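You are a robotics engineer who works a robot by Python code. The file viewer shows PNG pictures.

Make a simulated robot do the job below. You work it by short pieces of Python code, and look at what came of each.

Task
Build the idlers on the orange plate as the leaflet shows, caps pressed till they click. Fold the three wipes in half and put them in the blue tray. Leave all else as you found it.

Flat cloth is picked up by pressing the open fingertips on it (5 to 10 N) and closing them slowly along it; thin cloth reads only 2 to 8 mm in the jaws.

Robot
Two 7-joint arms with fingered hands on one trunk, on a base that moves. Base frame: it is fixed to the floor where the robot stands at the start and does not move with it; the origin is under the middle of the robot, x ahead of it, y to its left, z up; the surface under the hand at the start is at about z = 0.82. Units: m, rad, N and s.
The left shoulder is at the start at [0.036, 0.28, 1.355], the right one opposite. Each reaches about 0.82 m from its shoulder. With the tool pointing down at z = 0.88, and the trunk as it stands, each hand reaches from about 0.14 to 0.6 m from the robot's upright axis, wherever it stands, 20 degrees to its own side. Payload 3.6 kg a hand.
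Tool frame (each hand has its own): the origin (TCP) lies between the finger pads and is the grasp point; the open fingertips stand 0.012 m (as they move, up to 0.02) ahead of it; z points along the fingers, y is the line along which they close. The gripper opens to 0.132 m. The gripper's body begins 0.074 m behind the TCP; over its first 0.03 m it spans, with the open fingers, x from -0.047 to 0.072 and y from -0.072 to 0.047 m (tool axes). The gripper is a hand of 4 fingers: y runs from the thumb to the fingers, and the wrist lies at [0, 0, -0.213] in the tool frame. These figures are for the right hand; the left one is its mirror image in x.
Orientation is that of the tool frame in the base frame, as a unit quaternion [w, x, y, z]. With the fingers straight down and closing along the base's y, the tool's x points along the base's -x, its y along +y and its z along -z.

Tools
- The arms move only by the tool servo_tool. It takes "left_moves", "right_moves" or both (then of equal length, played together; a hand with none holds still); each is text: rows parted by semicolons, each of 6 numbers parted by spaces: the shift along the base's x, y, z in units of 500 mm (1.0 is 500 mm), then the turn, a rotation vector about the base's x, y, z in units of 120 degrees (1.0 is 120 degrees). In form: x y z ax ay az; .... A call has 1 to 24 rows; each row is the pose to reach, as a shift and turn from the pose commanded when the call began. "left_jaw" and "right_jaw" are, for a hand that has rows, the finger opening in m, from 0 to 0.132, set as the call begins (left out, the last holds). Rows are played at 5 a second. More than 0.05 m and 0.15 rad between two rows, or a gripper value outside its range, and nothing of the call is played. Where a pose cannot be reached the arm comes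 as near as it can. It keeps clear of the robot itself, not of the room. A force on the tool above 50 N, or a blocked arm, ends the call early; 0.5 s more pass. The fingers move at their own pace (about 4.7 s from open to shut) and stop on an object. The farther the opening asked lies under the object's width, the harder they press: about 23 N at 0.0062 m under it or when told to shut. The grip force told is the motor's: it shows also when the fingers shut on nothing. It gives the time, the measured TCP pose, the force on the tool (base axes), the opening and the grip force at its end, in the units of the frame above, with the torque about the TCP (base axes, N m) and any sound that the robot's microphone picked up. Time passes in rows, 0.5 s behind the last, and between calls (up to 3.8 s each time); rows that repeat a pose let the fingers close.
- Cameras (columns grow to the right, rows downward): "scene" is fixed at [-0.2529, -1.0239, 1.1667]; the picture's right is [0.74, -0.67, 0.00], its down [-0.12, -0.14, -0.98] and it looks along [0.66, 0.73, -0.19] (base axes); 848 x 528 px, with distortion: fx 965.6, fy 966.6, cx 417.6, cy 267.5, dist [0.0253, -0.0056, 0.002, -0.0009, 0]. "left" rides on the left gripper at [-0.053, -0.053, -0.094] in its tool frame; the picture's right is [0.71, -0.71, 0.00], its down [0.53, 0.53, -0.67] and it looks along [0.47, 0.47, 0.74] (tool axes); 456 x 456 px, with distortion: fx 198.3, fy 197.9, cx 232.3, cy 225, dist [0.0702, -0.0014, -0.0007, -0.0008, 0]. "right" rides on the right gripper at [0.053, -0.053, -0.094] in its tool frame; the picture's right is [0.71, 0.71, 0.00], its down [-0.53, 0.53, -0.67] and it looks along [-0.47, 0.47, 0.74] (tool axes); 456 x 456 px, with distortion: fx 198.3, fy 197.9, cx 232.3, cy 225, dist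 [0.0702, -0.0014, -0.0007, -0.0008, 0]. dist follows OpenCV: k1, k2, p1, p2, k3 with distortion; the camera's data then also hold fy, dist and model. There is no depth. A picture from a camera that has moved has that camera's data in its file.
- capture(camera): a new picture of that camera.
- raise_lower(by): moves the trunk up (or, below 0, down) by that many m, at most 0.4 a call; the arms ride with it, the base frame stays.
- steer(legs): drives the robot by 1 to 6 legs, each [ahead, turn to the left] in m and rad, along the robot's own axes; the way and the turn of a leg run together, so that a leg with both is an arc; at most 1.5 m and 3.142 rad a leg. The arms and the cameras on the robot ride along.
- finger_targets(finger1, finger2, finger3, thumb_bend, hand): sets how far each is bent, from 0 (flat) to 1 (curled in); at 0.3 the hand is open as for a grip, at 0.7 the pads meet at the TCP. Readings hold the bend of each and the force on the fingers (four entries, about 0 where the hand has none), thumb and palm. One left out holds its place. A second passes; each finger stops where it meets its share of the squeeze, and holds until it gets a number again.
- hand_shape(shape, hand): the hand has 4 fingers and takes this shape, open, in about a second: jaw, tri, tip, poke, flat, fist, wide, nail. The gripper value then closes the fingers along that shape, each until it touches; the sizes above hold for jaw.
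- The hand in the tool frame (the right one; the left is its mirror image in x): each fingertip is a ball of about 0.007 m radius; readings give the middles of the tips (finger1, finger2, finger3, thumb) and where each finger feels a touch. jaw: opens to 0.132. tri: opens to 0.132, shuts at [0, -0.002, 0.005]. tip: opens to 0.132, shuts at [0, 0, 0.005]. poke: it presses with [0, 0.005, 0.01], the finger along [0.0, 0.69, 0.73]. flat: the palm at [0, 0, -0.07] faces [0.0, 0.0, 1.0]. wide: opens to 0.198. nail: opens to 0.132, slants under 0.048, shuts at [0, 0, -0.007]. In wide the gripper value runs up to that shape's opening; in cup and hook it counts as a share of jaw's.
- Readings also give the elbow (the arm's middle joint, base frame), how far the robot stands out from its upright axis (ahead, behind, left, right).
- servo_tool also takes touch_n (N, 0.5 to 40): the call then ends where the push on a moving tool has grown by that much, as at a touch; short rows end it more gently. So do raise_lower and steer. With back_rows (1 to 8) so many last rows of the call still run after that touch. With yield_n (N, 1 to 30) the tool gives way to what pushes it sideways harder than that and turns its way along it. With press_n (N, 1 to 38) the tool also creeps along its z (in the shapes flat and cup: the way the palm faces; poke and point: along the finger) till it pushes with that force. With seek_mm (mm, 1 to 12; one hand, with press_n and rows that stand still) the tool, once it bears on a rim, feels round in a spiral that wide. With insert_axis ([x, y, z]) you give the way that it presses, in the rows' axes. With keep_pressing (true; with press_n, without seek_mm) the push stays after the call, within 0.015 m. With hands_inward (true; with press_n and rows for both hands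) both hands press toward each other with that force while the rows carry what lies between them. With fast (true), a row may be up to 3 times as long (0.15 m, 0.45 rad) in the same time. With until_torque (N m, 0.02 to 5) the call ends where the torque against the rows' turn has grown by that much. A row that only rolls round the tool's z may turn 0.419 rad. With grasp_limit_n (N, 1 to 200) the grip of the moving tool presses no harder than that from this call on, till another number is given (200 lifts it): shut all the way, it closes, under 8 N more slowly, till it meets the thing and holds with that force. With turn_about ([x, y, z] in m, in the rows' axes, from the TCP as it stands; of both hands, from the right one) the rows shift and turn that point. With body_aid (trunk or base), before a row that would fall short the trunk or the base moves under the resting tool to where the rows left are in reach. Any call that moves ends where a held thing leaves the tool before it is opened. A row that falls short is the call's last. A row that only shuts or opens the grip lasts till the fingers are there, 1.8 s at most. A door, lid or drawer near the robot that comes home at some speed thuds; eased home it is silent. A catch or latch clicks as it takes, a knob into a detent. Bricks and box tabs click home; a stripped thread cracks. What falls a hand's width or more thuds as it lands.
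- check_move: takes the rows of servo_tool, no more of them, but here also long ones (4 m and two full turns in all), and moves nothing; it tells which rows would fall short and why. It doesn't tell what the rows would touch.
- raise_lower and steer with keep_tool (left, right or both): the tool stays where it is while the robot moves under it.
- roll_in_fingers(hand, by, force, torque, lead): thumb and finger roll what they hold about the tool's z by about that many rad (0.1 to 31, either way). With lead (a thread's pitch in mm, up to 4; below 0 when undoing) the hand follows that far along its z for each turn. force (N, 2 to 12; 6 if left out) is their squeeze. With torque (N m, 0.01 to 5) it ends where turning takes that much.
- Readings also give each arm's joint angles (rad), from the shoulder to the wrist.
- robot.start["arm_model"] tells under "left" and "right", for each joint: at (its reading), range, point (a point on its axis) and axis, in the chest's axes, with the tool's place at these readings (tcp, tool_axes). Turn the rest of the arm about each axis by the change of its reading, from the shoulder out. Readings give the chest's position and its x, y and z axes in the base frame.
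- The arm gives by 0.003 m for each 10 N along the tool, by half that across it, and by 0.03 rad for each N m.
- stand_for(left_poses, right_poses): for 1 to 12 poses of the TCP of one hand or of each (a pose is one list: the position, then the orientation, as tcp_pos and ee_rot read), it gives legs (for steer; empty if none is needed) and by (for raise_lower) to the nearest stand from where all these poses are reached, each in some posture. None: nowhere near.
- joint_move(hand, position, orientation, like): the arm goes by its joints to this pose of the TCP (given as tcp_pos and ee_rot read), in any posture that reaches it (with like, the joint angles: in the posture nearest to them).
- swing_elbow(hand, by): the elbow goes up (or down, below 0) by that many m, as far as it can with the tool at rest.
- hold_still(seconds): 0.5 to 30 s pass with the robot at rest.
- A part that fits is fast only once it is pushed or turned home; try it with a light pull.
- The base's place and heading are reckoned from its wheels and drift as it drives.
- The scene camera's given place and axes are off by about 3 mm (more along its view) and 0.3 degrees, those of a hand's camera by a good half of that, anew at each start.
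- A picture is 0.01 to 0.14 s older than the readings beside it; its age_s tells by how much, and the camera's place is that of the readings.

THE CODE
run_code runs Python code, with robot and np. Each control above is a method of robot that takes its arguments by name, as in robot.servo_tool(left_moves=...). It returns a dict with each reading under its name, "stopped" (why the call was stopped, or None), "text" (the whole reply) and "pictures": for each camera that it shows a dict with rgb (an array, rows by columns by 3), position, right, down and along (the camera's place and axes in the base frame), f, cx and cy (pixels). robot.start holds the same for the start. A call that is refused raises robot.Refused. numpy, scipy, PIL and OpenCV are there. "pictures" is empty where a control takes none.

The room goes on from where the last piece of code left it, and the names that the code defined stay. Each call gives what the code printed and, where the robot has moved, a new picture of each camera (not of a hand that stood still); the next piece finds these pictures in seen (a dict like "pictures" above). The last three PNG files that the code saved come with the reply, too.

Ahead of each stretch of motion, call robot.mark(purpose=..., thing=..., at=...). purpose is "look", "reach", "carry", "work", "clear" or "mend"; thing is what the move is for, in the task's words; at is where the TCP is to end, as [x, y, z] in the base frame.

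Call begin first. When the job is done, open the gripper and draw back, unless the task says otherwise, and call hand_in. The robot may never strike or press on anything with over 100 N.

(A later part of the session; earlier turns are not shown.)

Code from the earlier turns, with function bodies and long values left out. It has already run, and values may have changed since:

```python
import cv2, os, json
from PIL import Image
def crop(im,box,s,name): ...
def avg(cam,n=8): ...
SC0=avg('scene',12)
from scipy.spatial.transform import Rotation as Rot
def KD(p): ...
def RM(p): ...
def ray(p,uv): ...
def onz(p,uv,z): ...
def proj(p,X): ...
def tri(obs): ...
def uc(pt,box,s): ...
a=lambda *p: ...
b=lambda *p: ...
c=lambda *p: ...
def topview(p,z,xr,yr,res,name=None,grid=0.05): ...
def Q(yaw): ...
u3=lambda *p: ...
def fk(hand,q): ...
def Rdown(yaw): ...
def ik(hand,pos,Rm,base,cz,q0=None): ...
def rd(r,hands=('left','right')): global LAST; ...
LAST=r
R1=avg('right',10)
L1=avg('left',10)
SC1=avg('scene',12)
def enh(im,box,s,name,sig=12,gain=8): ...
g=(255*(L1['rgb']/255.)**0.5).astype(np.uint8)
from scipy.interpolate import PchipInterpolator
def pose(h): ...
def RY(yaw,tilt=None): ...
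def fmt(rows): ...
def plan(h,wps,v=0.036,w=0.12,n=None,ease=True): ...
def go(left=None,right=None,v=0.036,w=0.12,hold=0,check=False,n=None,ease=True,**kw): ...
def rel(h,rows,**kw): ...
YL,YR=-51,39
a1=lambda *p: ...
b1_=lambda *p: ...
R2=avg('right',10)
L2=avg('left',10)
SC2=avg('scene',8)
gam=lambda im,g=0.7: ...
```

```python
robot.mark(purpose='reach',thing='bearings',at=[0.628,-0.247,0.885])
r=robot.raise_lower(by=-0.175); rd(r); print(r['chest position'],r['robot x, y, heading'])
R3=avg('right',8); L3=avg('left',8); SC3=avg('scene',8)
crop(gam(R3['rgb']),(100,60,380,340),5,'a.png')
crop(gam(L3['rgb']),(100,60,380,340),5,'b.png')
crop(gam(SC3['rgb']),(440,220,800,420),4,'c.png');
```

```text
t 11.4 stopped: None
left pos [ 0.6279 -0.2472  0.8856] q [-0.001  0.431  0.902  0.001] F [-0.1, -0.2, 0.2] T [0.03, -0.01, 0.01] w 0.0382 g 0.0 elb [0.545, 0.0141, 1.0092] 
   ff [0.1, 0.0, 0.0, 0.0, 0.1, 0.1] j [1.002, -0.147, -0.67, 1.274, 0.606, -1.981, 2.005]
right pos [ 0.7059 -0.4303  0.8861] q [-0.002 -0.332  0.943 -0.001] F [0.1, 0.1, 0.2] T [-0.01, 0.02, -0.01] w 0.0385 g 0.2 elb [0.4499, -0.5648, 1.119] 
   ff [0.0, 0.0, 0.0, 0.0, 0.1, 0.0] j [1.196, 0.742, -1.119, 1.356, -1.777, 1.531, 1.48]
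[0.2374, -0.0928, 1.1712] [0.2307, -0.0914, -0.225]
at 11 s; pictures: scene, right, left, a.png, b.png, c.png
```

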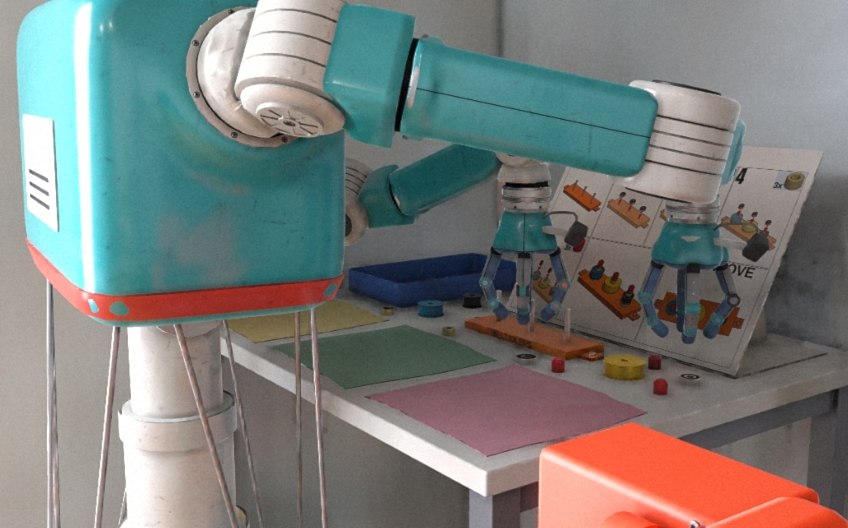

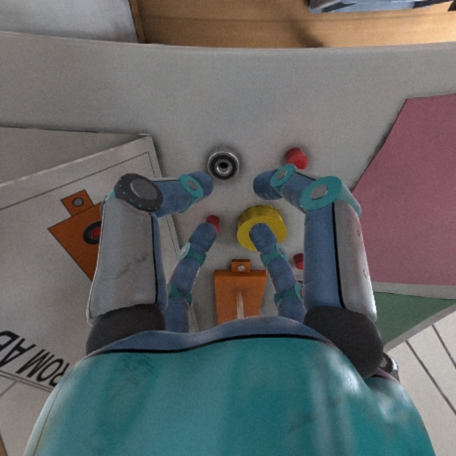

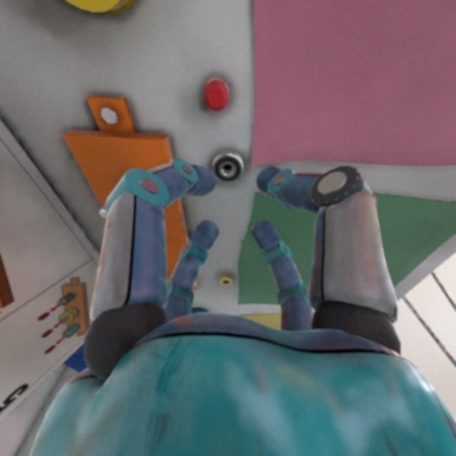

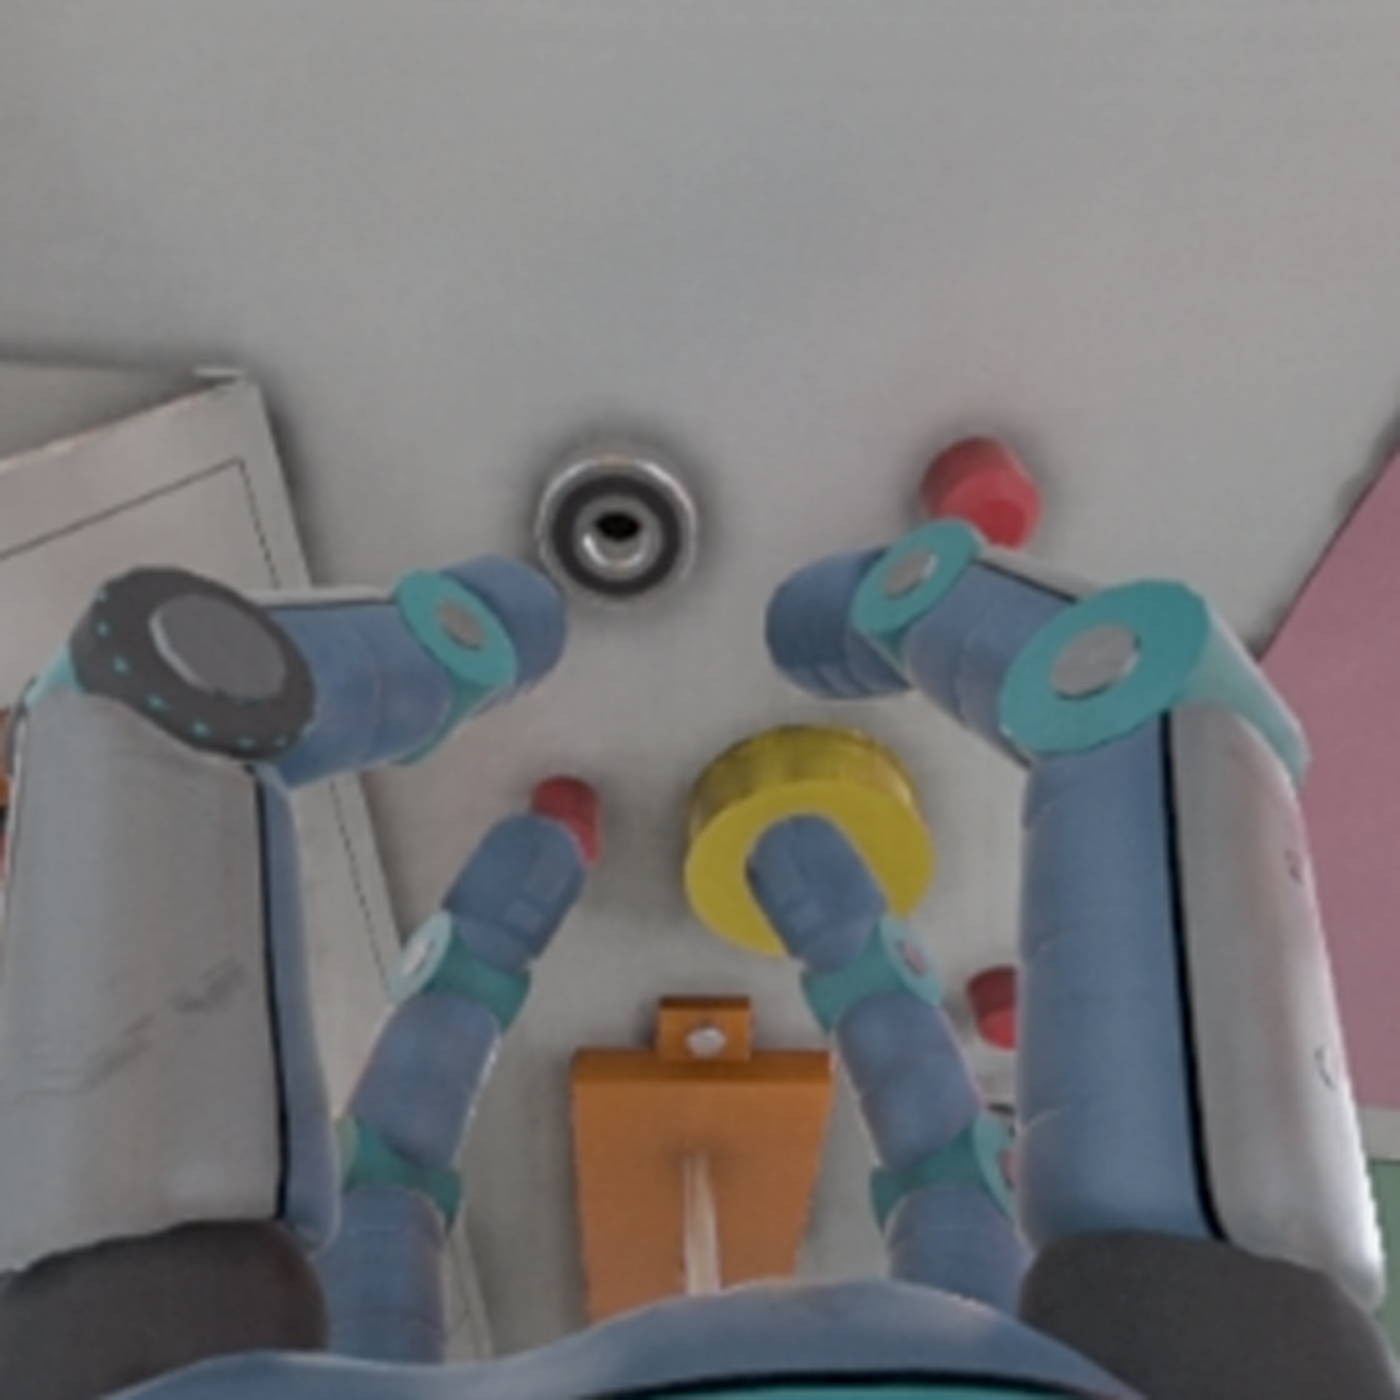

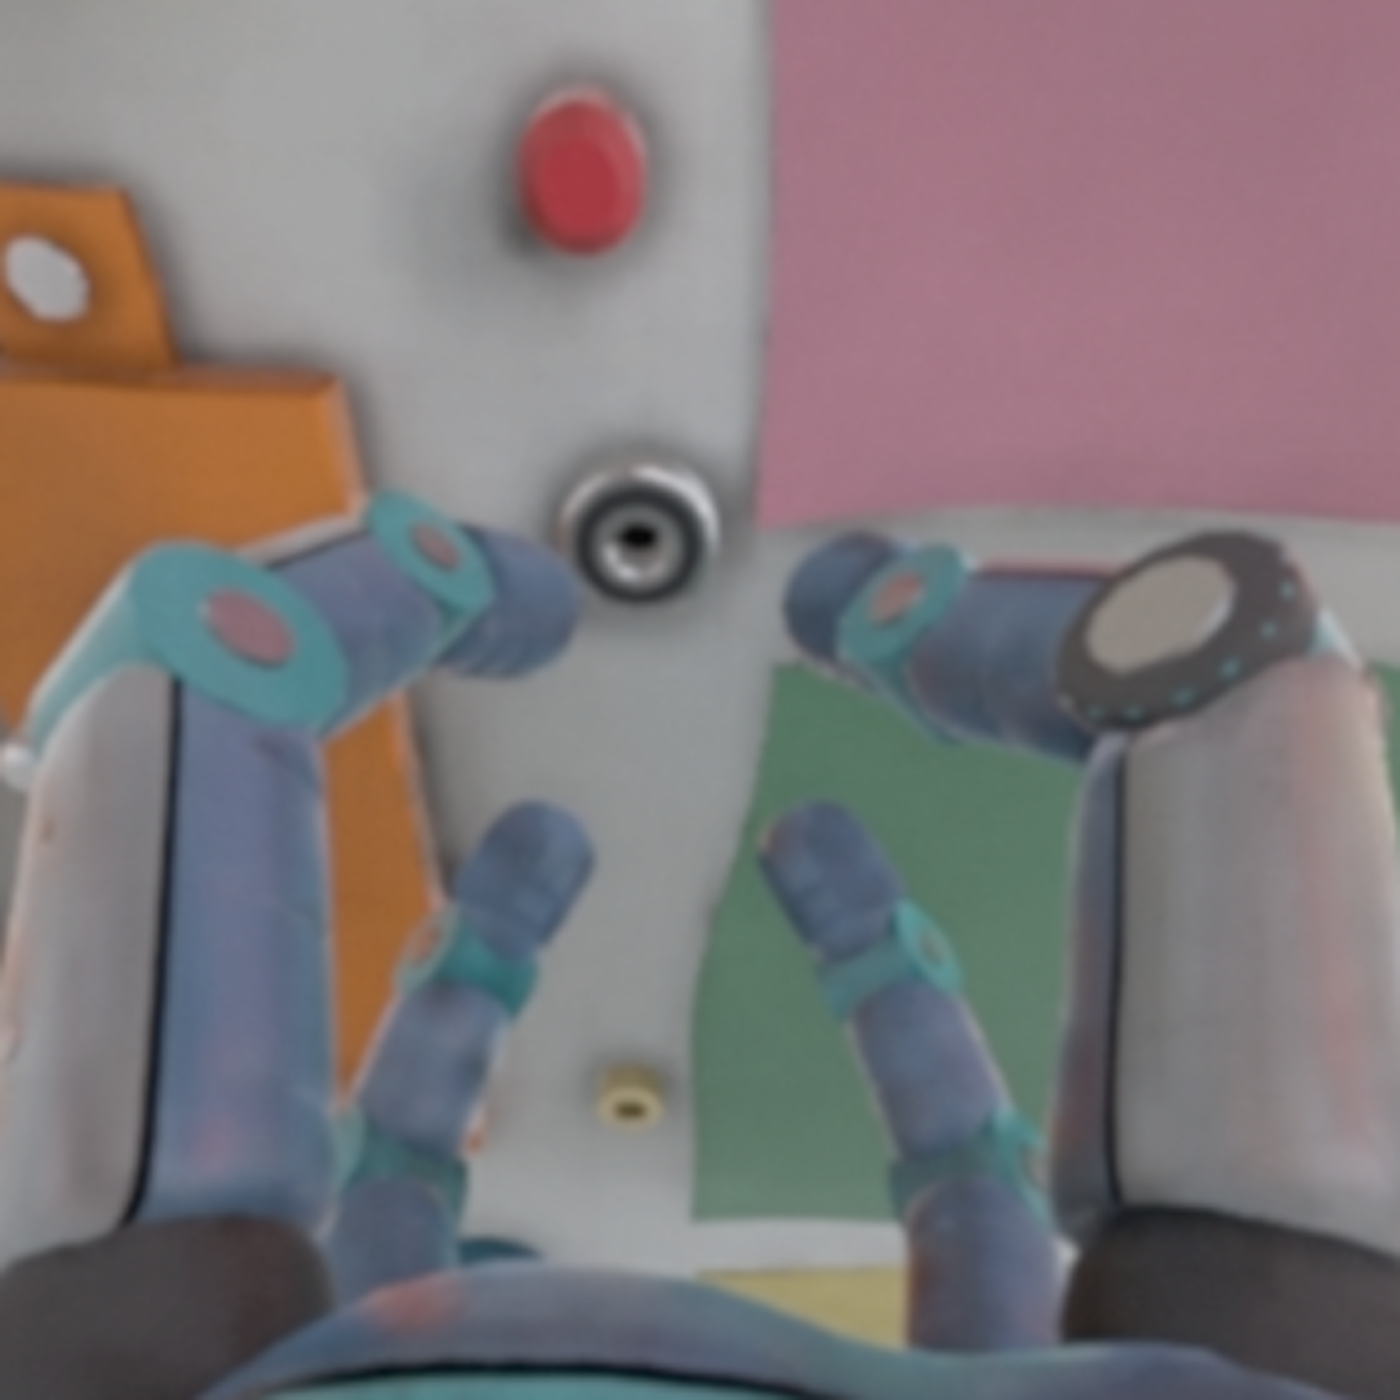

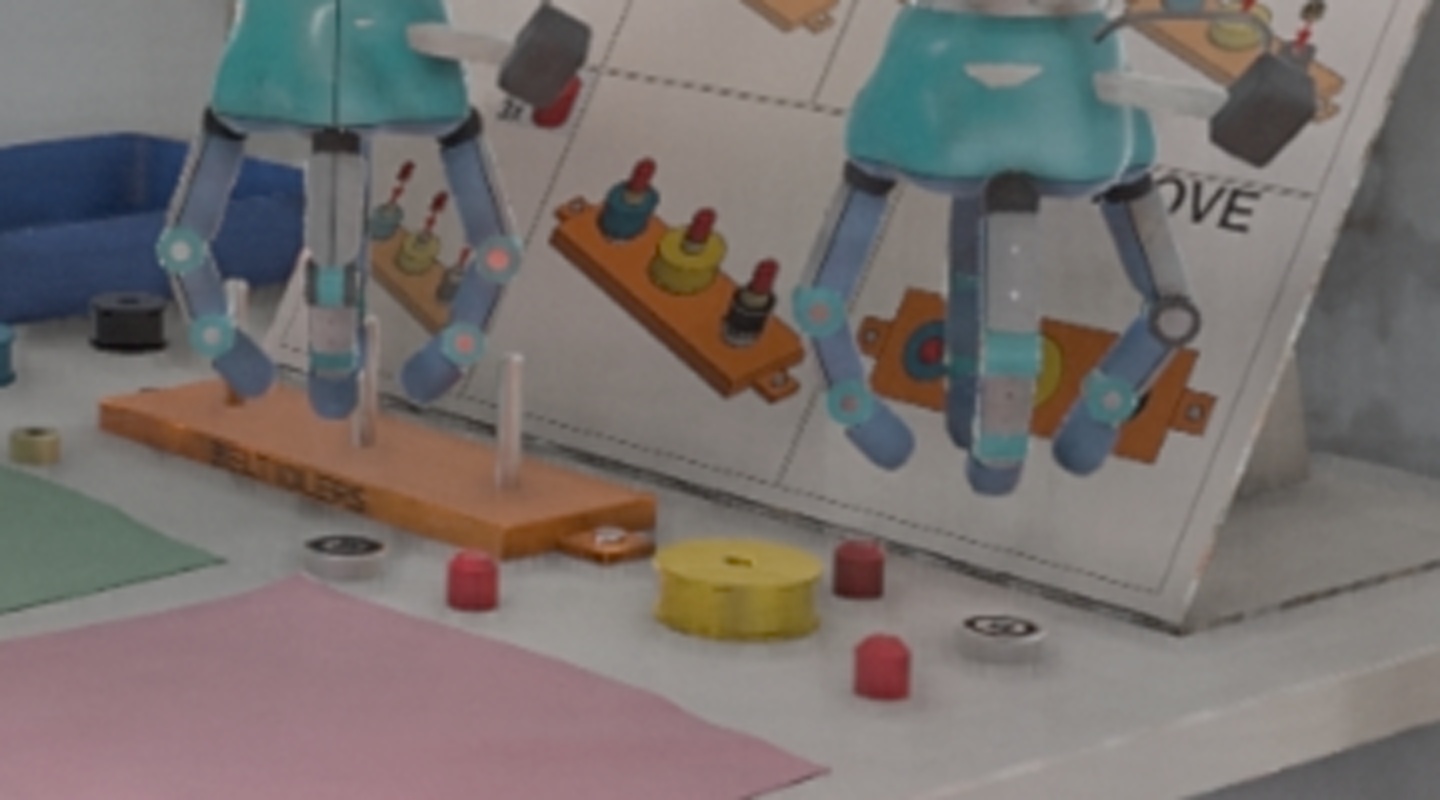

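```python
from scipy.ndimage import map_coordinates, gaussian_filter
from scipy.optimize import minimize
def circ(c,r,n=72):
    t=np.linspace(0,2*np.pi,n,endpoint=False); return np.array(c)+np.stack([r*np.cos(t),r*np.sin(t),0*t],1)
def ball(p,c,r,n=48):
    d=np.array(c)-p['position']; L=np.linalg.norm(d); d/=L; u=np.cross(d,[1,0,0.1]);u/=np.linalg.norm(u);v=np.cross(d,u)
    t=np.linspace(0,2*np.pi,n,endpoint=False)[:,None]; rr=r*L/np.sqrt(L*L-r*r)
    return np.array(c)+rr*(np.cos(t)*u+np.sin(t)*v)
def overlay(p,curves,box,s,name=None,g=0.7):
    x0,y0,x1,y1=box; o=cv2.resize(gam(p['rgb'],g)[y0:y1,x0:x1],None,fx=s,fy=s,interpolation=cv2.INTER_CUBIC)
    for C in curves:
        for u,v in proj(p,C): cv2.circle(o,(int(round(((u-x0+.5)*s-.5)*8)),int(round(((v-y0+.5)*s-.5)*8))),9,(0,255,0),-1,cv2.LINE_AA,3)
    if name: Image.fromarray(o).save(name)
    return o
def tips(h,r=None):
    r=r or LAST; q=r[h+'_ee_rot']; return np.array(r[h+'_tcp_pos'])+Rot.from_quat([q[1],q[2],q[3],q[0]]).apply(r[h+'_fingertips'])
def samp(img,p,X):
    uv=proj(p,X); return map_coordinates(img,[uv[:,1],uv[:,0]],order=3,mode='nearest',prefilter=False)
def gray(p): return p['rgb'].astype(float).mean(2)
def fit_dark_ring(p,c0,r0):
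    g=gray(p); z=c0[2]
    f=lambda x:samp(g,p,circ([c0[0]+x[0]*1e-3,c0[1]+x[1]*1e-3,z],r0+x[2]*1e-3)).mean()
    s=minimize(f,[0,0,0],method='Nelder-Mead',options=dict(initial_simplex=np.r_[np.zeros((1,3)),np.eye(3)*0.7],xatol=0.01))
    return np.array([c0[0]+s.x[0]*1e-3,c0[1]+s.x[1]*1e-3,z]),r0+s.x[2]*1e-3,s.fun
u5=lambda *p:uc(p,(100,60),5)
for nm,pa,ua,pb,ub in (('L',L3,u5(638,547),L2,(230,113.5)),('R',R3,u5(616,536),R2,uc((908,447),(0,0),4))):
    ca,ra,fa=fit_dark_ring(pa,onz(pa,ua,0.83),0.009); cb,rb,fb=fit_dark_ring(pb,onz(pb,ub,0.83),0.009)
    print(nm,ca,ra,fa,cb,rb,fb,tri([(pa,proj(pa,ca)[0]),(pb,proj(pb,cb)[0])]))
    h='left' if nm=='L' else 'right'
    overlay(pa,[ball(pa,t,0.007) for t in tips(h)]+[circ(ca,ra),circ(ca,0.012),circ(ca,0.004,24),circ(ca-[0,0,.008],0.012)],(170,135,300,265),10,nm+'.png')
```

```text
L [ 0.6311 -0.2488  0.83  ] 0.008624499349157554 29.2428957239447 [ 0.6307 -0.247   0.83  ] 0.008594230308032531 47.08756198836127 (array([ 0.6313, -0.2454,  0.8231]), [0.0003, 0.0003])
R [ 0.7141 -0.4346  0.83  ] 0.008721834464977655 20.190305334194196 [ 0.7138 -0.434   0.83  ] 0.008787059632661326 30.54129699208091 (array([ 0.7141, -0.4336,  0.8279]), [0.0002, 0.0002])
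at 11 s; pictures: L.png, R.png
```

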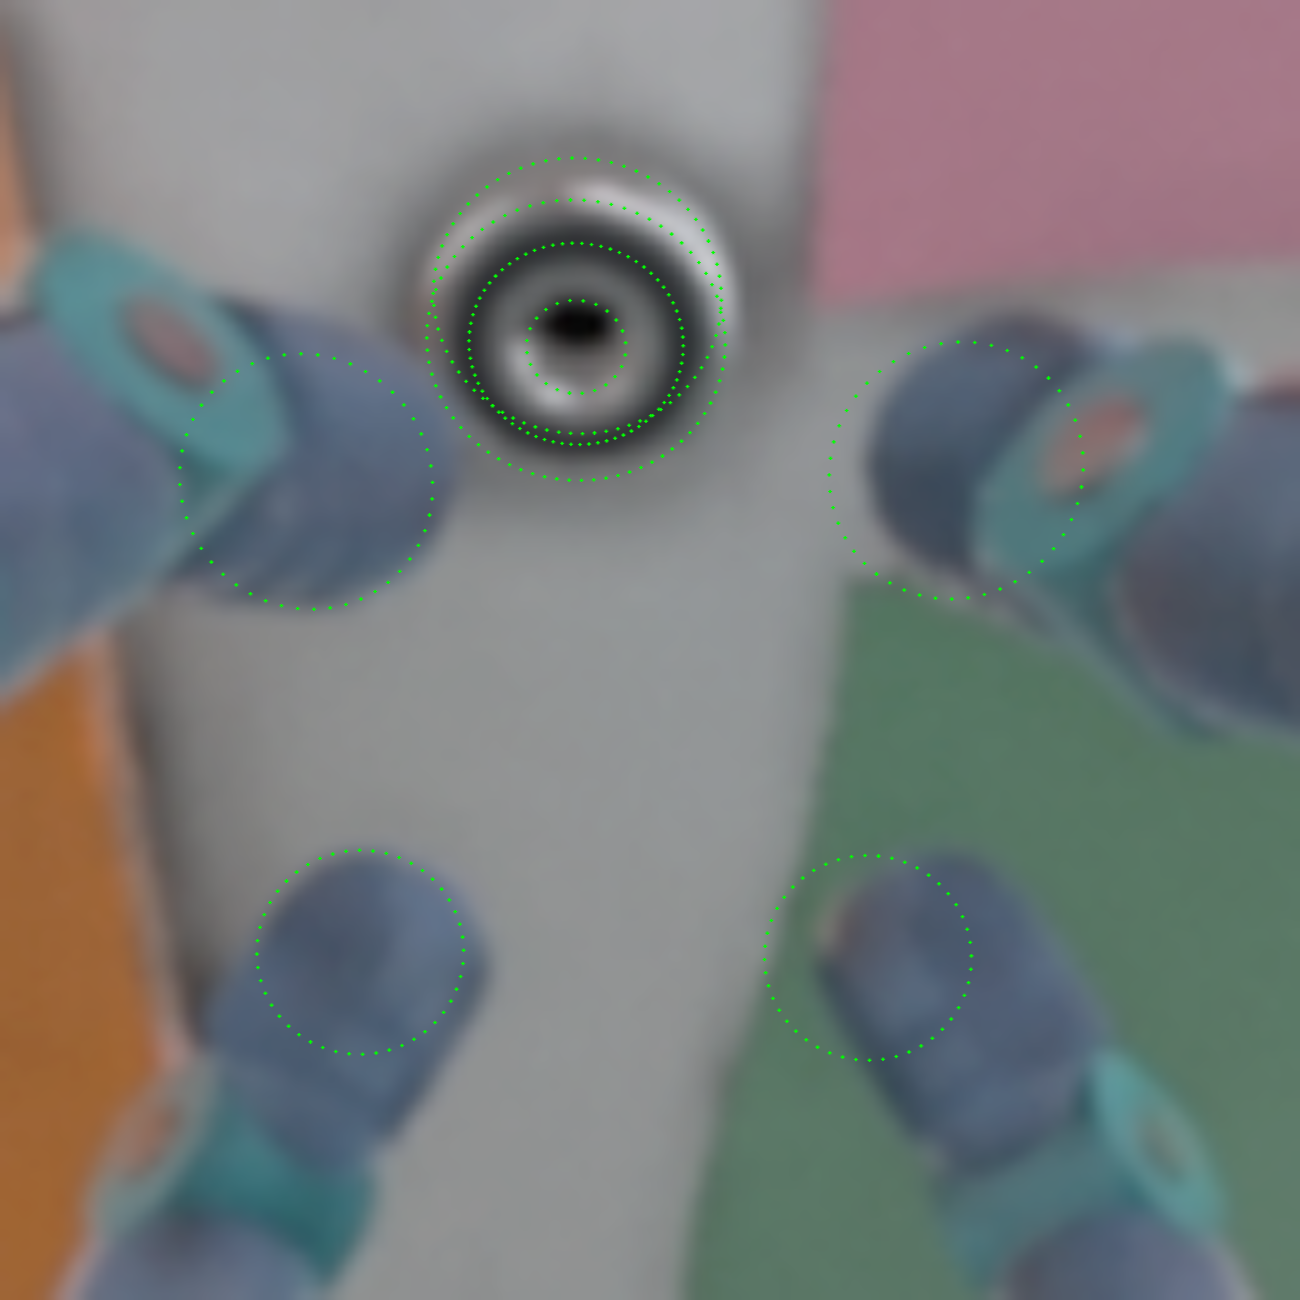

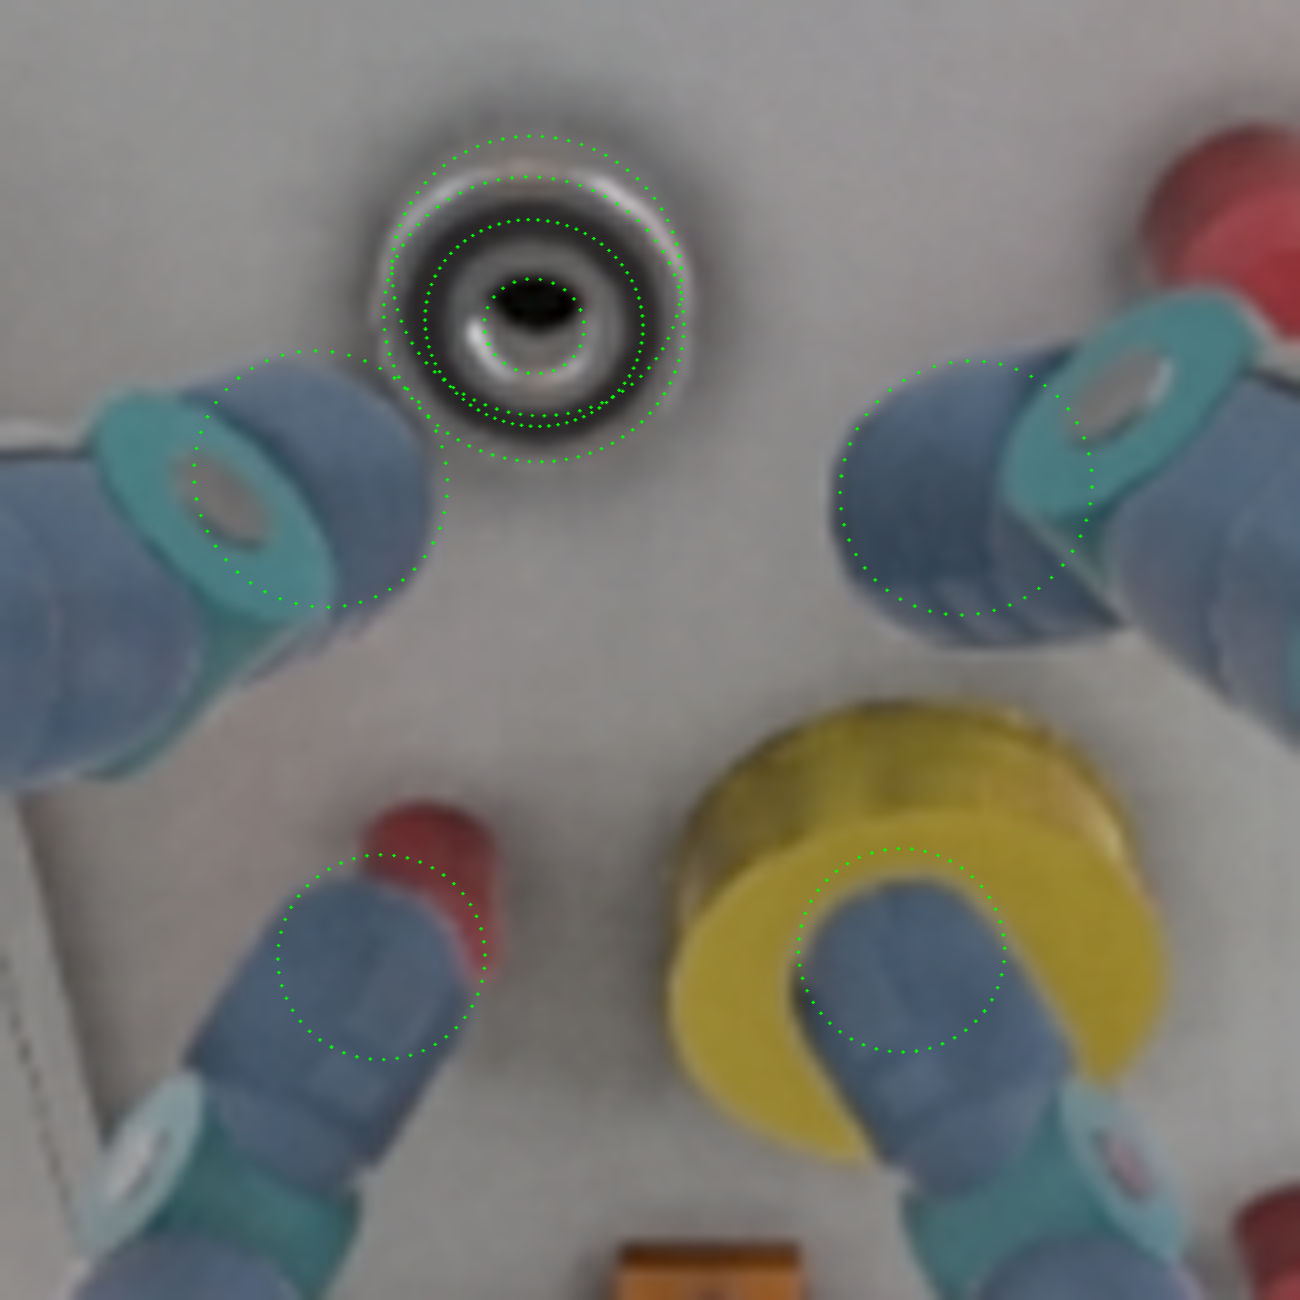

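```python
DC={'left':np.array([-0.00215,0.0006,0.002]),'right':np.array([0.0006,-0.0009,-0.0008])}
def cor(p,h):
    q=dict(p); q['position']=np.array(p['position'])+RM(p).T@DC[h]; return q
def look(h,n=8): return cor(avg(h,n),h)
cl,_,_=fit_dark_ring(cor(L3,'left'),onz(cor(L3,'left'),u5(638,547),0.828),0.009)
cr,_,_=fit_dark_ring(cor(R3,'right'),onz(cor(R3,'right'),u5(616,536),0.828),0.009)
print(cl,cr)
robot.mark(purpose='reach',thing='bearings',at=[cl[0],cl[1],0.832])
go(left=[([cl[0],cl[1],0.862],RY(YL)),([cl[0],cl[1],0.840],None)],right=[([cr[0],cr[1],0.862],RY(YR)),([cr[0],cr[1],0.840],None)],v=0.014)
z6='0 0 0 0 0 0'
r=robot.servo_tool(left_moves=';'.join([z6]*5),right_moves=';'.join([z6]*5),press_n=3); rd(r)
R4=look('right'); L4=look('left')
overlay(L4,[circ(cl,0.0087)],(170,150,300,280),7,'L.png');overlay(R4,[circ(cr,0.0087)],(170,150,300,280),7,'R.png');
```

```text
[ 0.6334 -0.2468  0.828 ] [ 0.7136 -0.4348  0.828 ]
t 12.8 stopped: None
left pos [ 0.6345 -0.2472  0.8394] q [-0.002  0.43   0.903  0.001] F [0.1, -0.1, 0.1] T [0.03, 0.02, 0.0] w 0.0382 g 0.2 elb [0.545, 0.023, 1.001] 
   ff [0.0, 0.1, 0.1, 0.0, 0.1, 0.1] j [0.979, -0.117, -0.759, 1.19, 0.634, -1.843, 1.995]
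right pos [ 0.7142 -0.4349  0.8388] q [ 0.001 -0.337  0.941  0.002] F [0.0, 0.0, 1.1] T [0.0, 0.05, 0.0] w 0.0385 g 0.1 elb [0.4521, -0.5539, 1.097] 
   ff [0.1, 0.7, 0.1, 0.0, 0.1, 0.0] j [1.147, 0.686, -1.148, 1.244, -1.817, 1.443, 1.408]
  >> left joints allow a turn about the tool's z of: [5.236, -0.349] | right joints allow a turn about the tool's z of: [1.571, -4.363]
t 14.1 stopped: None
left pos [ 0.6339 -0.2467  0.8341] q [-0.002  0.43   0.903  0.001] F [0.0, 0.0, 0.0] T [0.01, 0.01, 0.01] w 0.0382 g 0.0 elb [0.5442, 0.023, 0.999] 
   ff [0.0, 0.0, 0.0, 0.0, 0.0, 0.1] j [0.97, -0.119, -0.764, 1.183, 0.63, -1.831, 1.991]
right pos [ 0.7136 -0.4341  0.8385] q [ 0.001 -0.337  0.941  0.003] F [-0.2, -0.1, 4.0] T [0.03, 0.09, 0.01] w 0.0385 g 0.1 elb [0.4521, -0.5539, 1.0962] 
   ff [0.0, 3.3, 0.0, 0.1, 0.0, 0.0] j [1.145, 0.684, -1.148, 1.244, -1.817, 1.443, 1.408]
  >> left joints allow a turn about the tool's z of: [5.236, -0.349] | right joints allow a turn about the tool's z of: [1.571, -4.363]
at 14 s; pictures: scene, right, left, L.png, R.png
```

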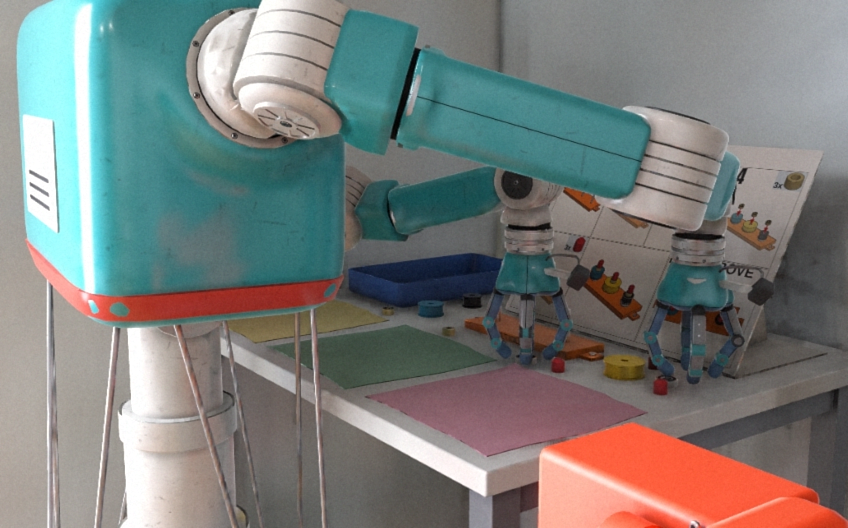

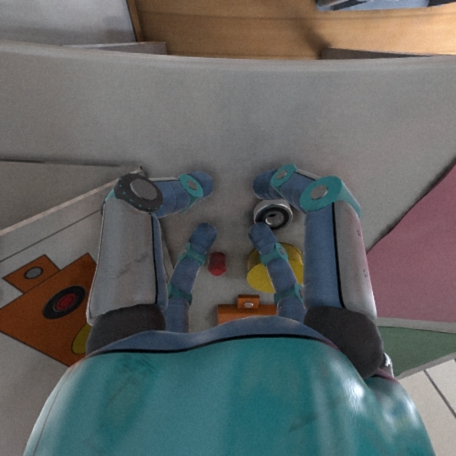

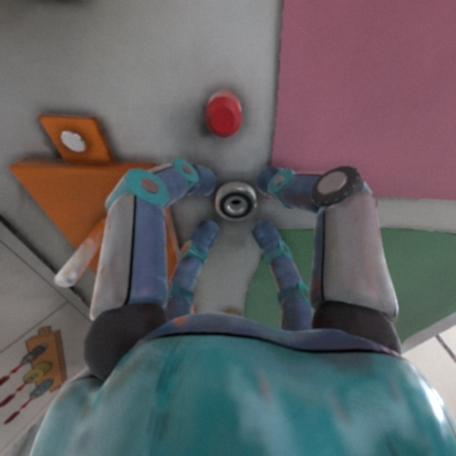

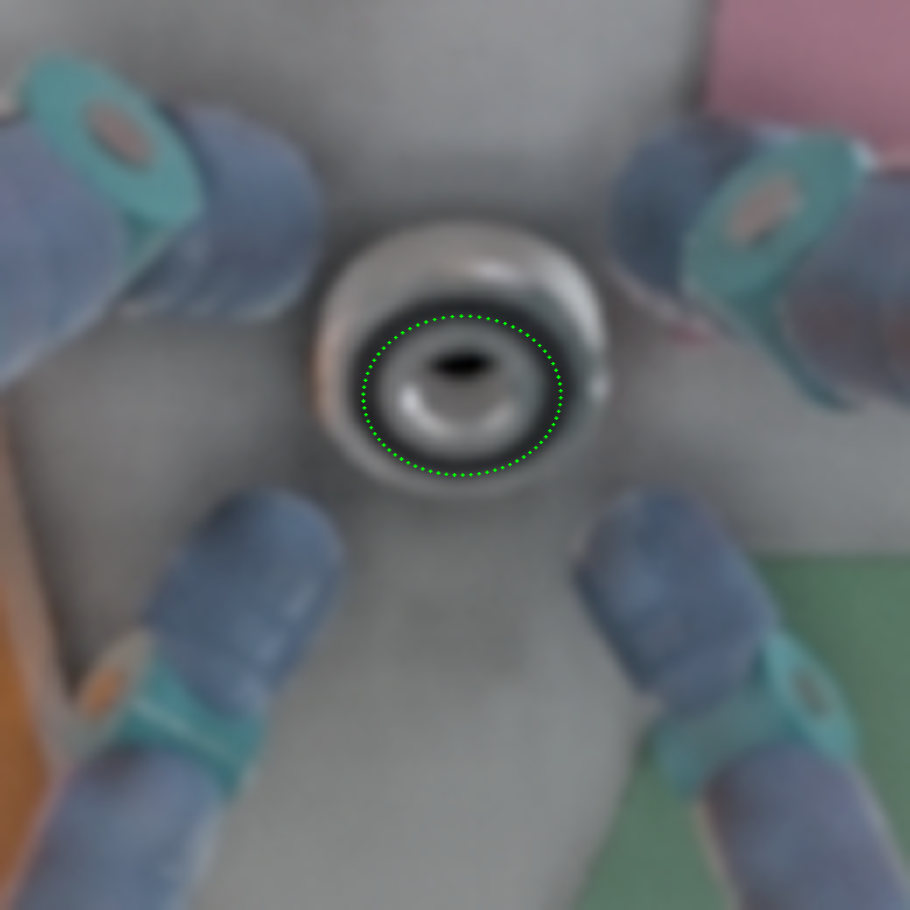

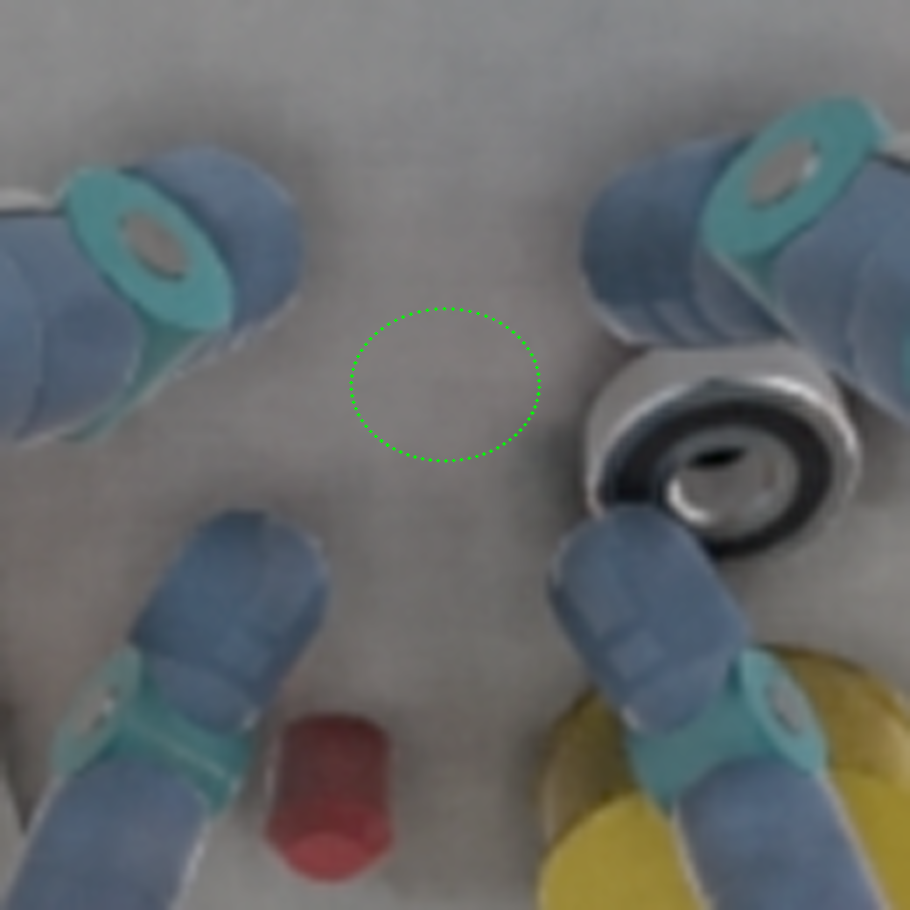

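```python
SC4=avg('scene',8)
cr2,rr,f=fit_dark_ring(R4,onz(R4,uc((718,478),(170,150),7),0.828),0.0087); print(cr2,rr,f)
A=crop(gam(SC3['rgb']),(370,280,730,410),4,'a.png');B=crop(gam(SC4['rgb']),(370,280,730,410),4,'a.png');Image.fromarray(np.vstack([A,B])).save('a.png')
overlay(R4,[circ(cr2,0.0087),circ(cr2,0.0125)],(200,150,340,290),7,'R.png');
```

```text
[ 0.687  -0.4208  0.828 ] 0.008640820077239599 20.15084212654737
at 14 s; pictures: a.png, R.png
```

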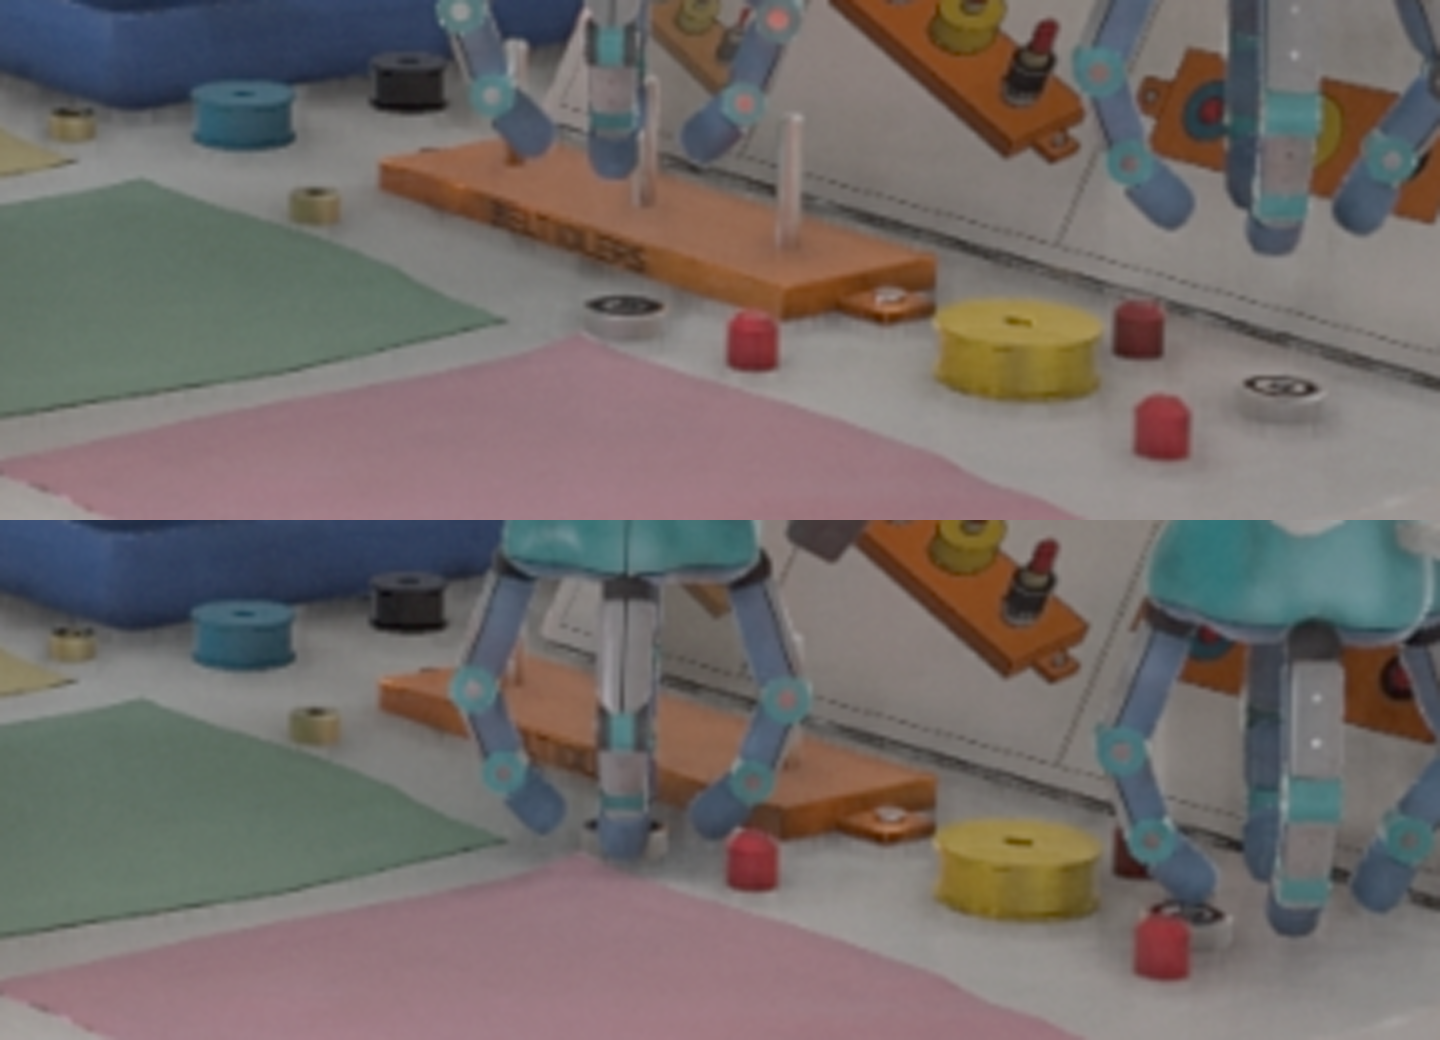

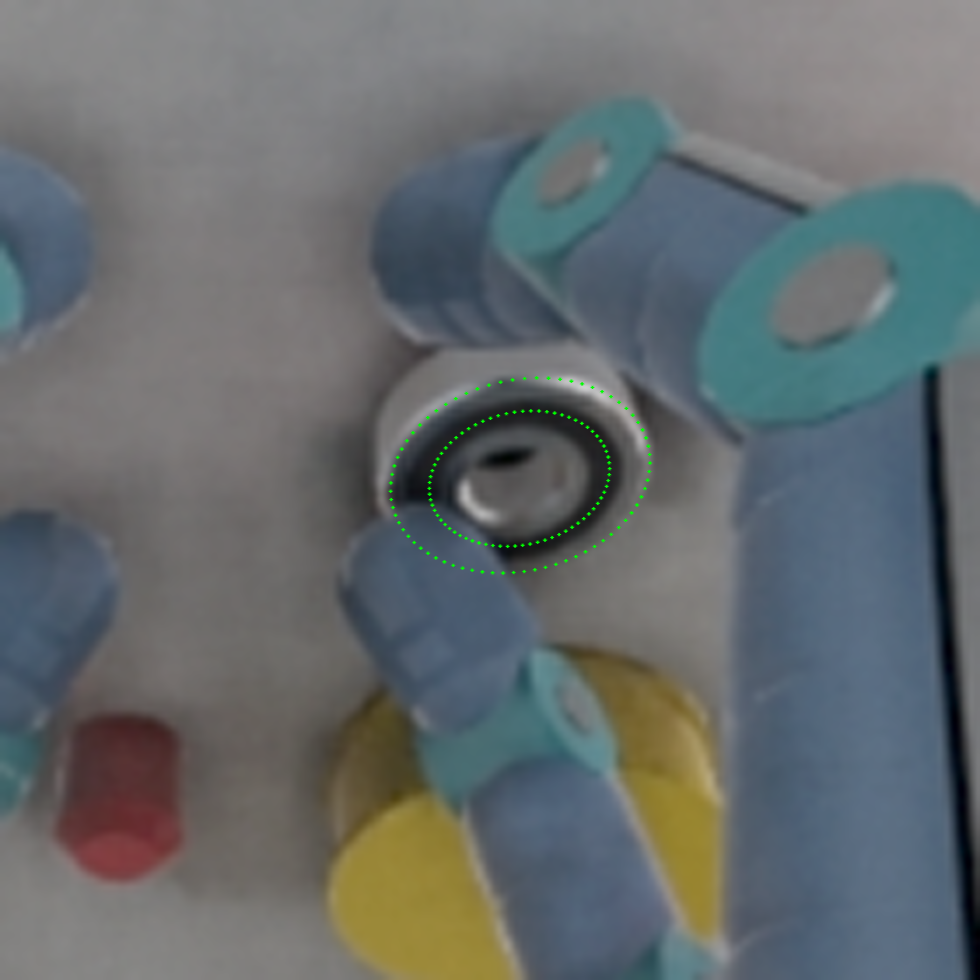

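```python
R3c=cor(R3,'right')
cap3=onz(R3c,u5(975,490),0.822); print(cap3,onz(R3c,u5(990,515),0.837), cap3-cr2)
ang=np.degrees(np.arctan2(*(cr2-cap3)[[1,0]])); print(ang)
yaw=45+np.clip(ang,-10,12)
robot.mark(purpose='mend',thing='bearing',at=[cr2[0],cr2[1],0.834])
p,_=pose('right')
go(right=[(p+[-0.002,0.001,0.016],None),([cr2[0]+0.002,cr2[1]-0.001,0.856],RY(yaw)),([cr2[0],cr2[1]-0.0005,0.843],None)],v=0.012)
R5=look('right'); c5,rr,f=fit_dark_ring(R5,[cr2[0],cr2[1],0.827],0.0087); print(c5,rr,f)
overlay(R5,[circ(c5,0.0087),circ(c5,0.0125)],(170,130,340,290),6,'R.png');
```

```text
[ 0.6551 -0.4335  0.822 ] [ 0.6566 -0.4363  0.837 ] [-0.0319 -0.0127 -0.006 ]
21.76165355091836
t 16.1 stopped: None
right pos [ 0.6876 -0.422   0.8419] q [-0.001 -0.476  0.879 -0.002] F [0.3, 0.2, 0.4] T [-0.03, 0.05, 0.0] w 0.0382 g 0.1 elb [0.4411, -0.5689, 1.099] 
   ff [0.0, 0.0, 0.1, 0.0, 0.0, 0.0] j [1.131, 0.744, -1.175, 1.415, -1.82, 1.45, 1.222]
  >> right joints allow a turn about the tool's z of: [2.269, -4.189]
[ 0.6871 -0.4197  0.827 ] 0.008946800931836996 13.584448164864735
at 16 s; pictures: scene, right, R.png
```

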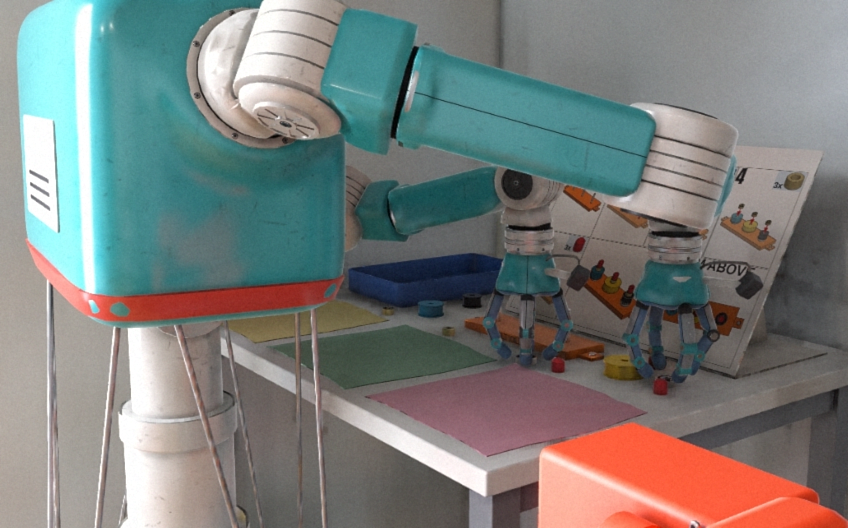

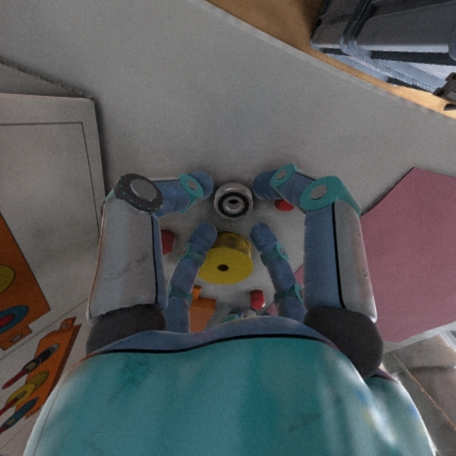

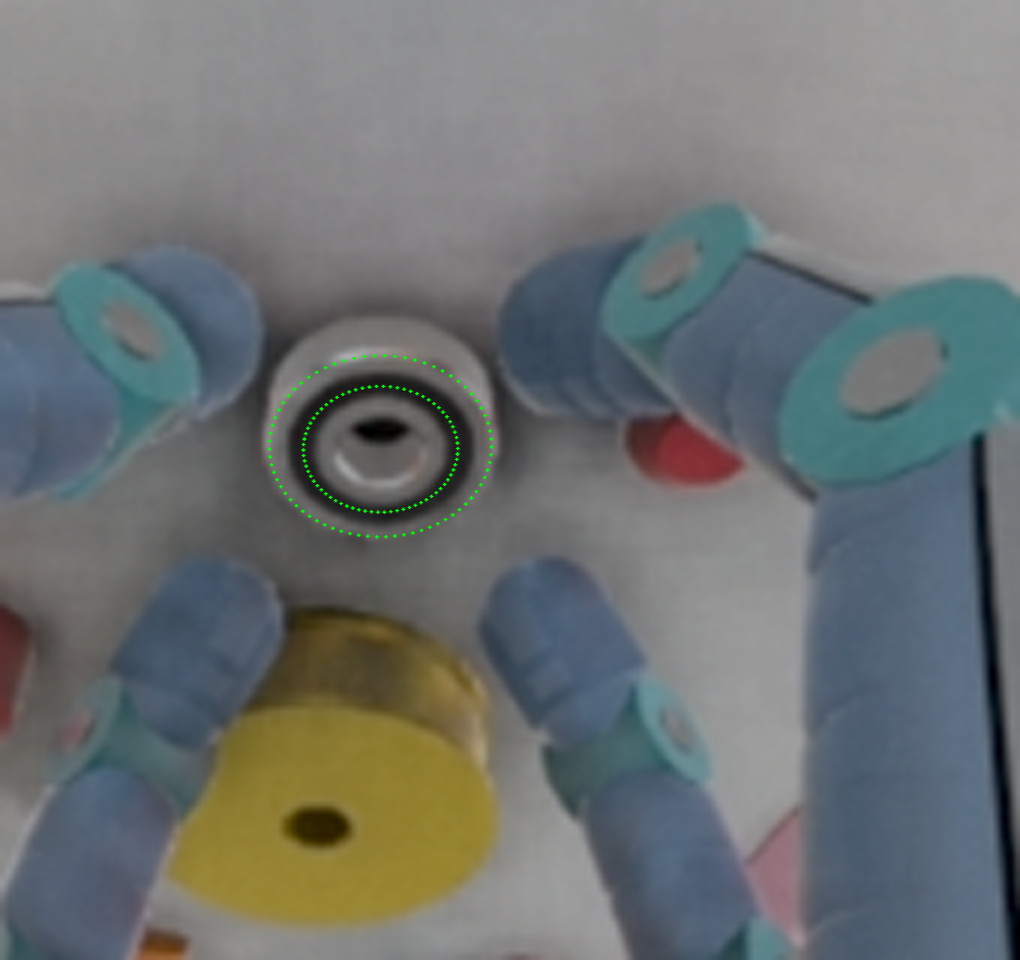

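```python
robot.mark(purpose='reach',thing='bearings',at=[0.687,-0.42,0.832])
def two(lr,rr_,**kw):
    r=robot.servo_tool(left_moves=fmt([np.r_[x,np.zeros(6-len(x))] for x in lr]),right_moves=fmt([np.r_[x,np.zeros(6-len(x))] for x in rr_]),**kw); rd(r); return r
two([[0,0,0]]*6,[[-0.0002,0.001,-0.003],[-0.0003,0.0015,-0.005]]+[[-0.0003,0.0015,-0.006]]*4,press_n=3)
```

```text
t 17.6 stopped: None
left pos [ 0.6334 -0.2469  0.8294] q [-0.002  0.431  0.902  0.   ] F [-1.3, 0.2, 3.9] T [-0.04, 0.09, -0.02] w 0.0385 g 0.1 elb [0.543, 0.024, 0.997] 
   ff [0.1, 0.0, 0.0, 0.1, 0.0, 0.0] j [0.965, -0.12, -0.768, 1.175, 0.627, -1.817, 1.986]
right pos [ 0.6865 -0.4203  0.8313] q [-0.002 -0.476  0.879 -0.001] F [-0.9, 0.3, 2.9] T [0.0, 0.06, 0.01] w 0.0385 g 0.1 elb [0.4419, -0.5658, 1.094] 
   ff [0.0, 2.5, 0.0, 0.1, 0.0, 0.0] j [1.119, 0.73, -1.183, 1.4, -1.831, 1.433, 1.216]
  >> left joints allow a turn about the tool's z of: [5.236, -0.175] | right joints allow a turn about the tool's z of: [2.269, -4.189]
at 18 s; pictures: scene, right, left
```

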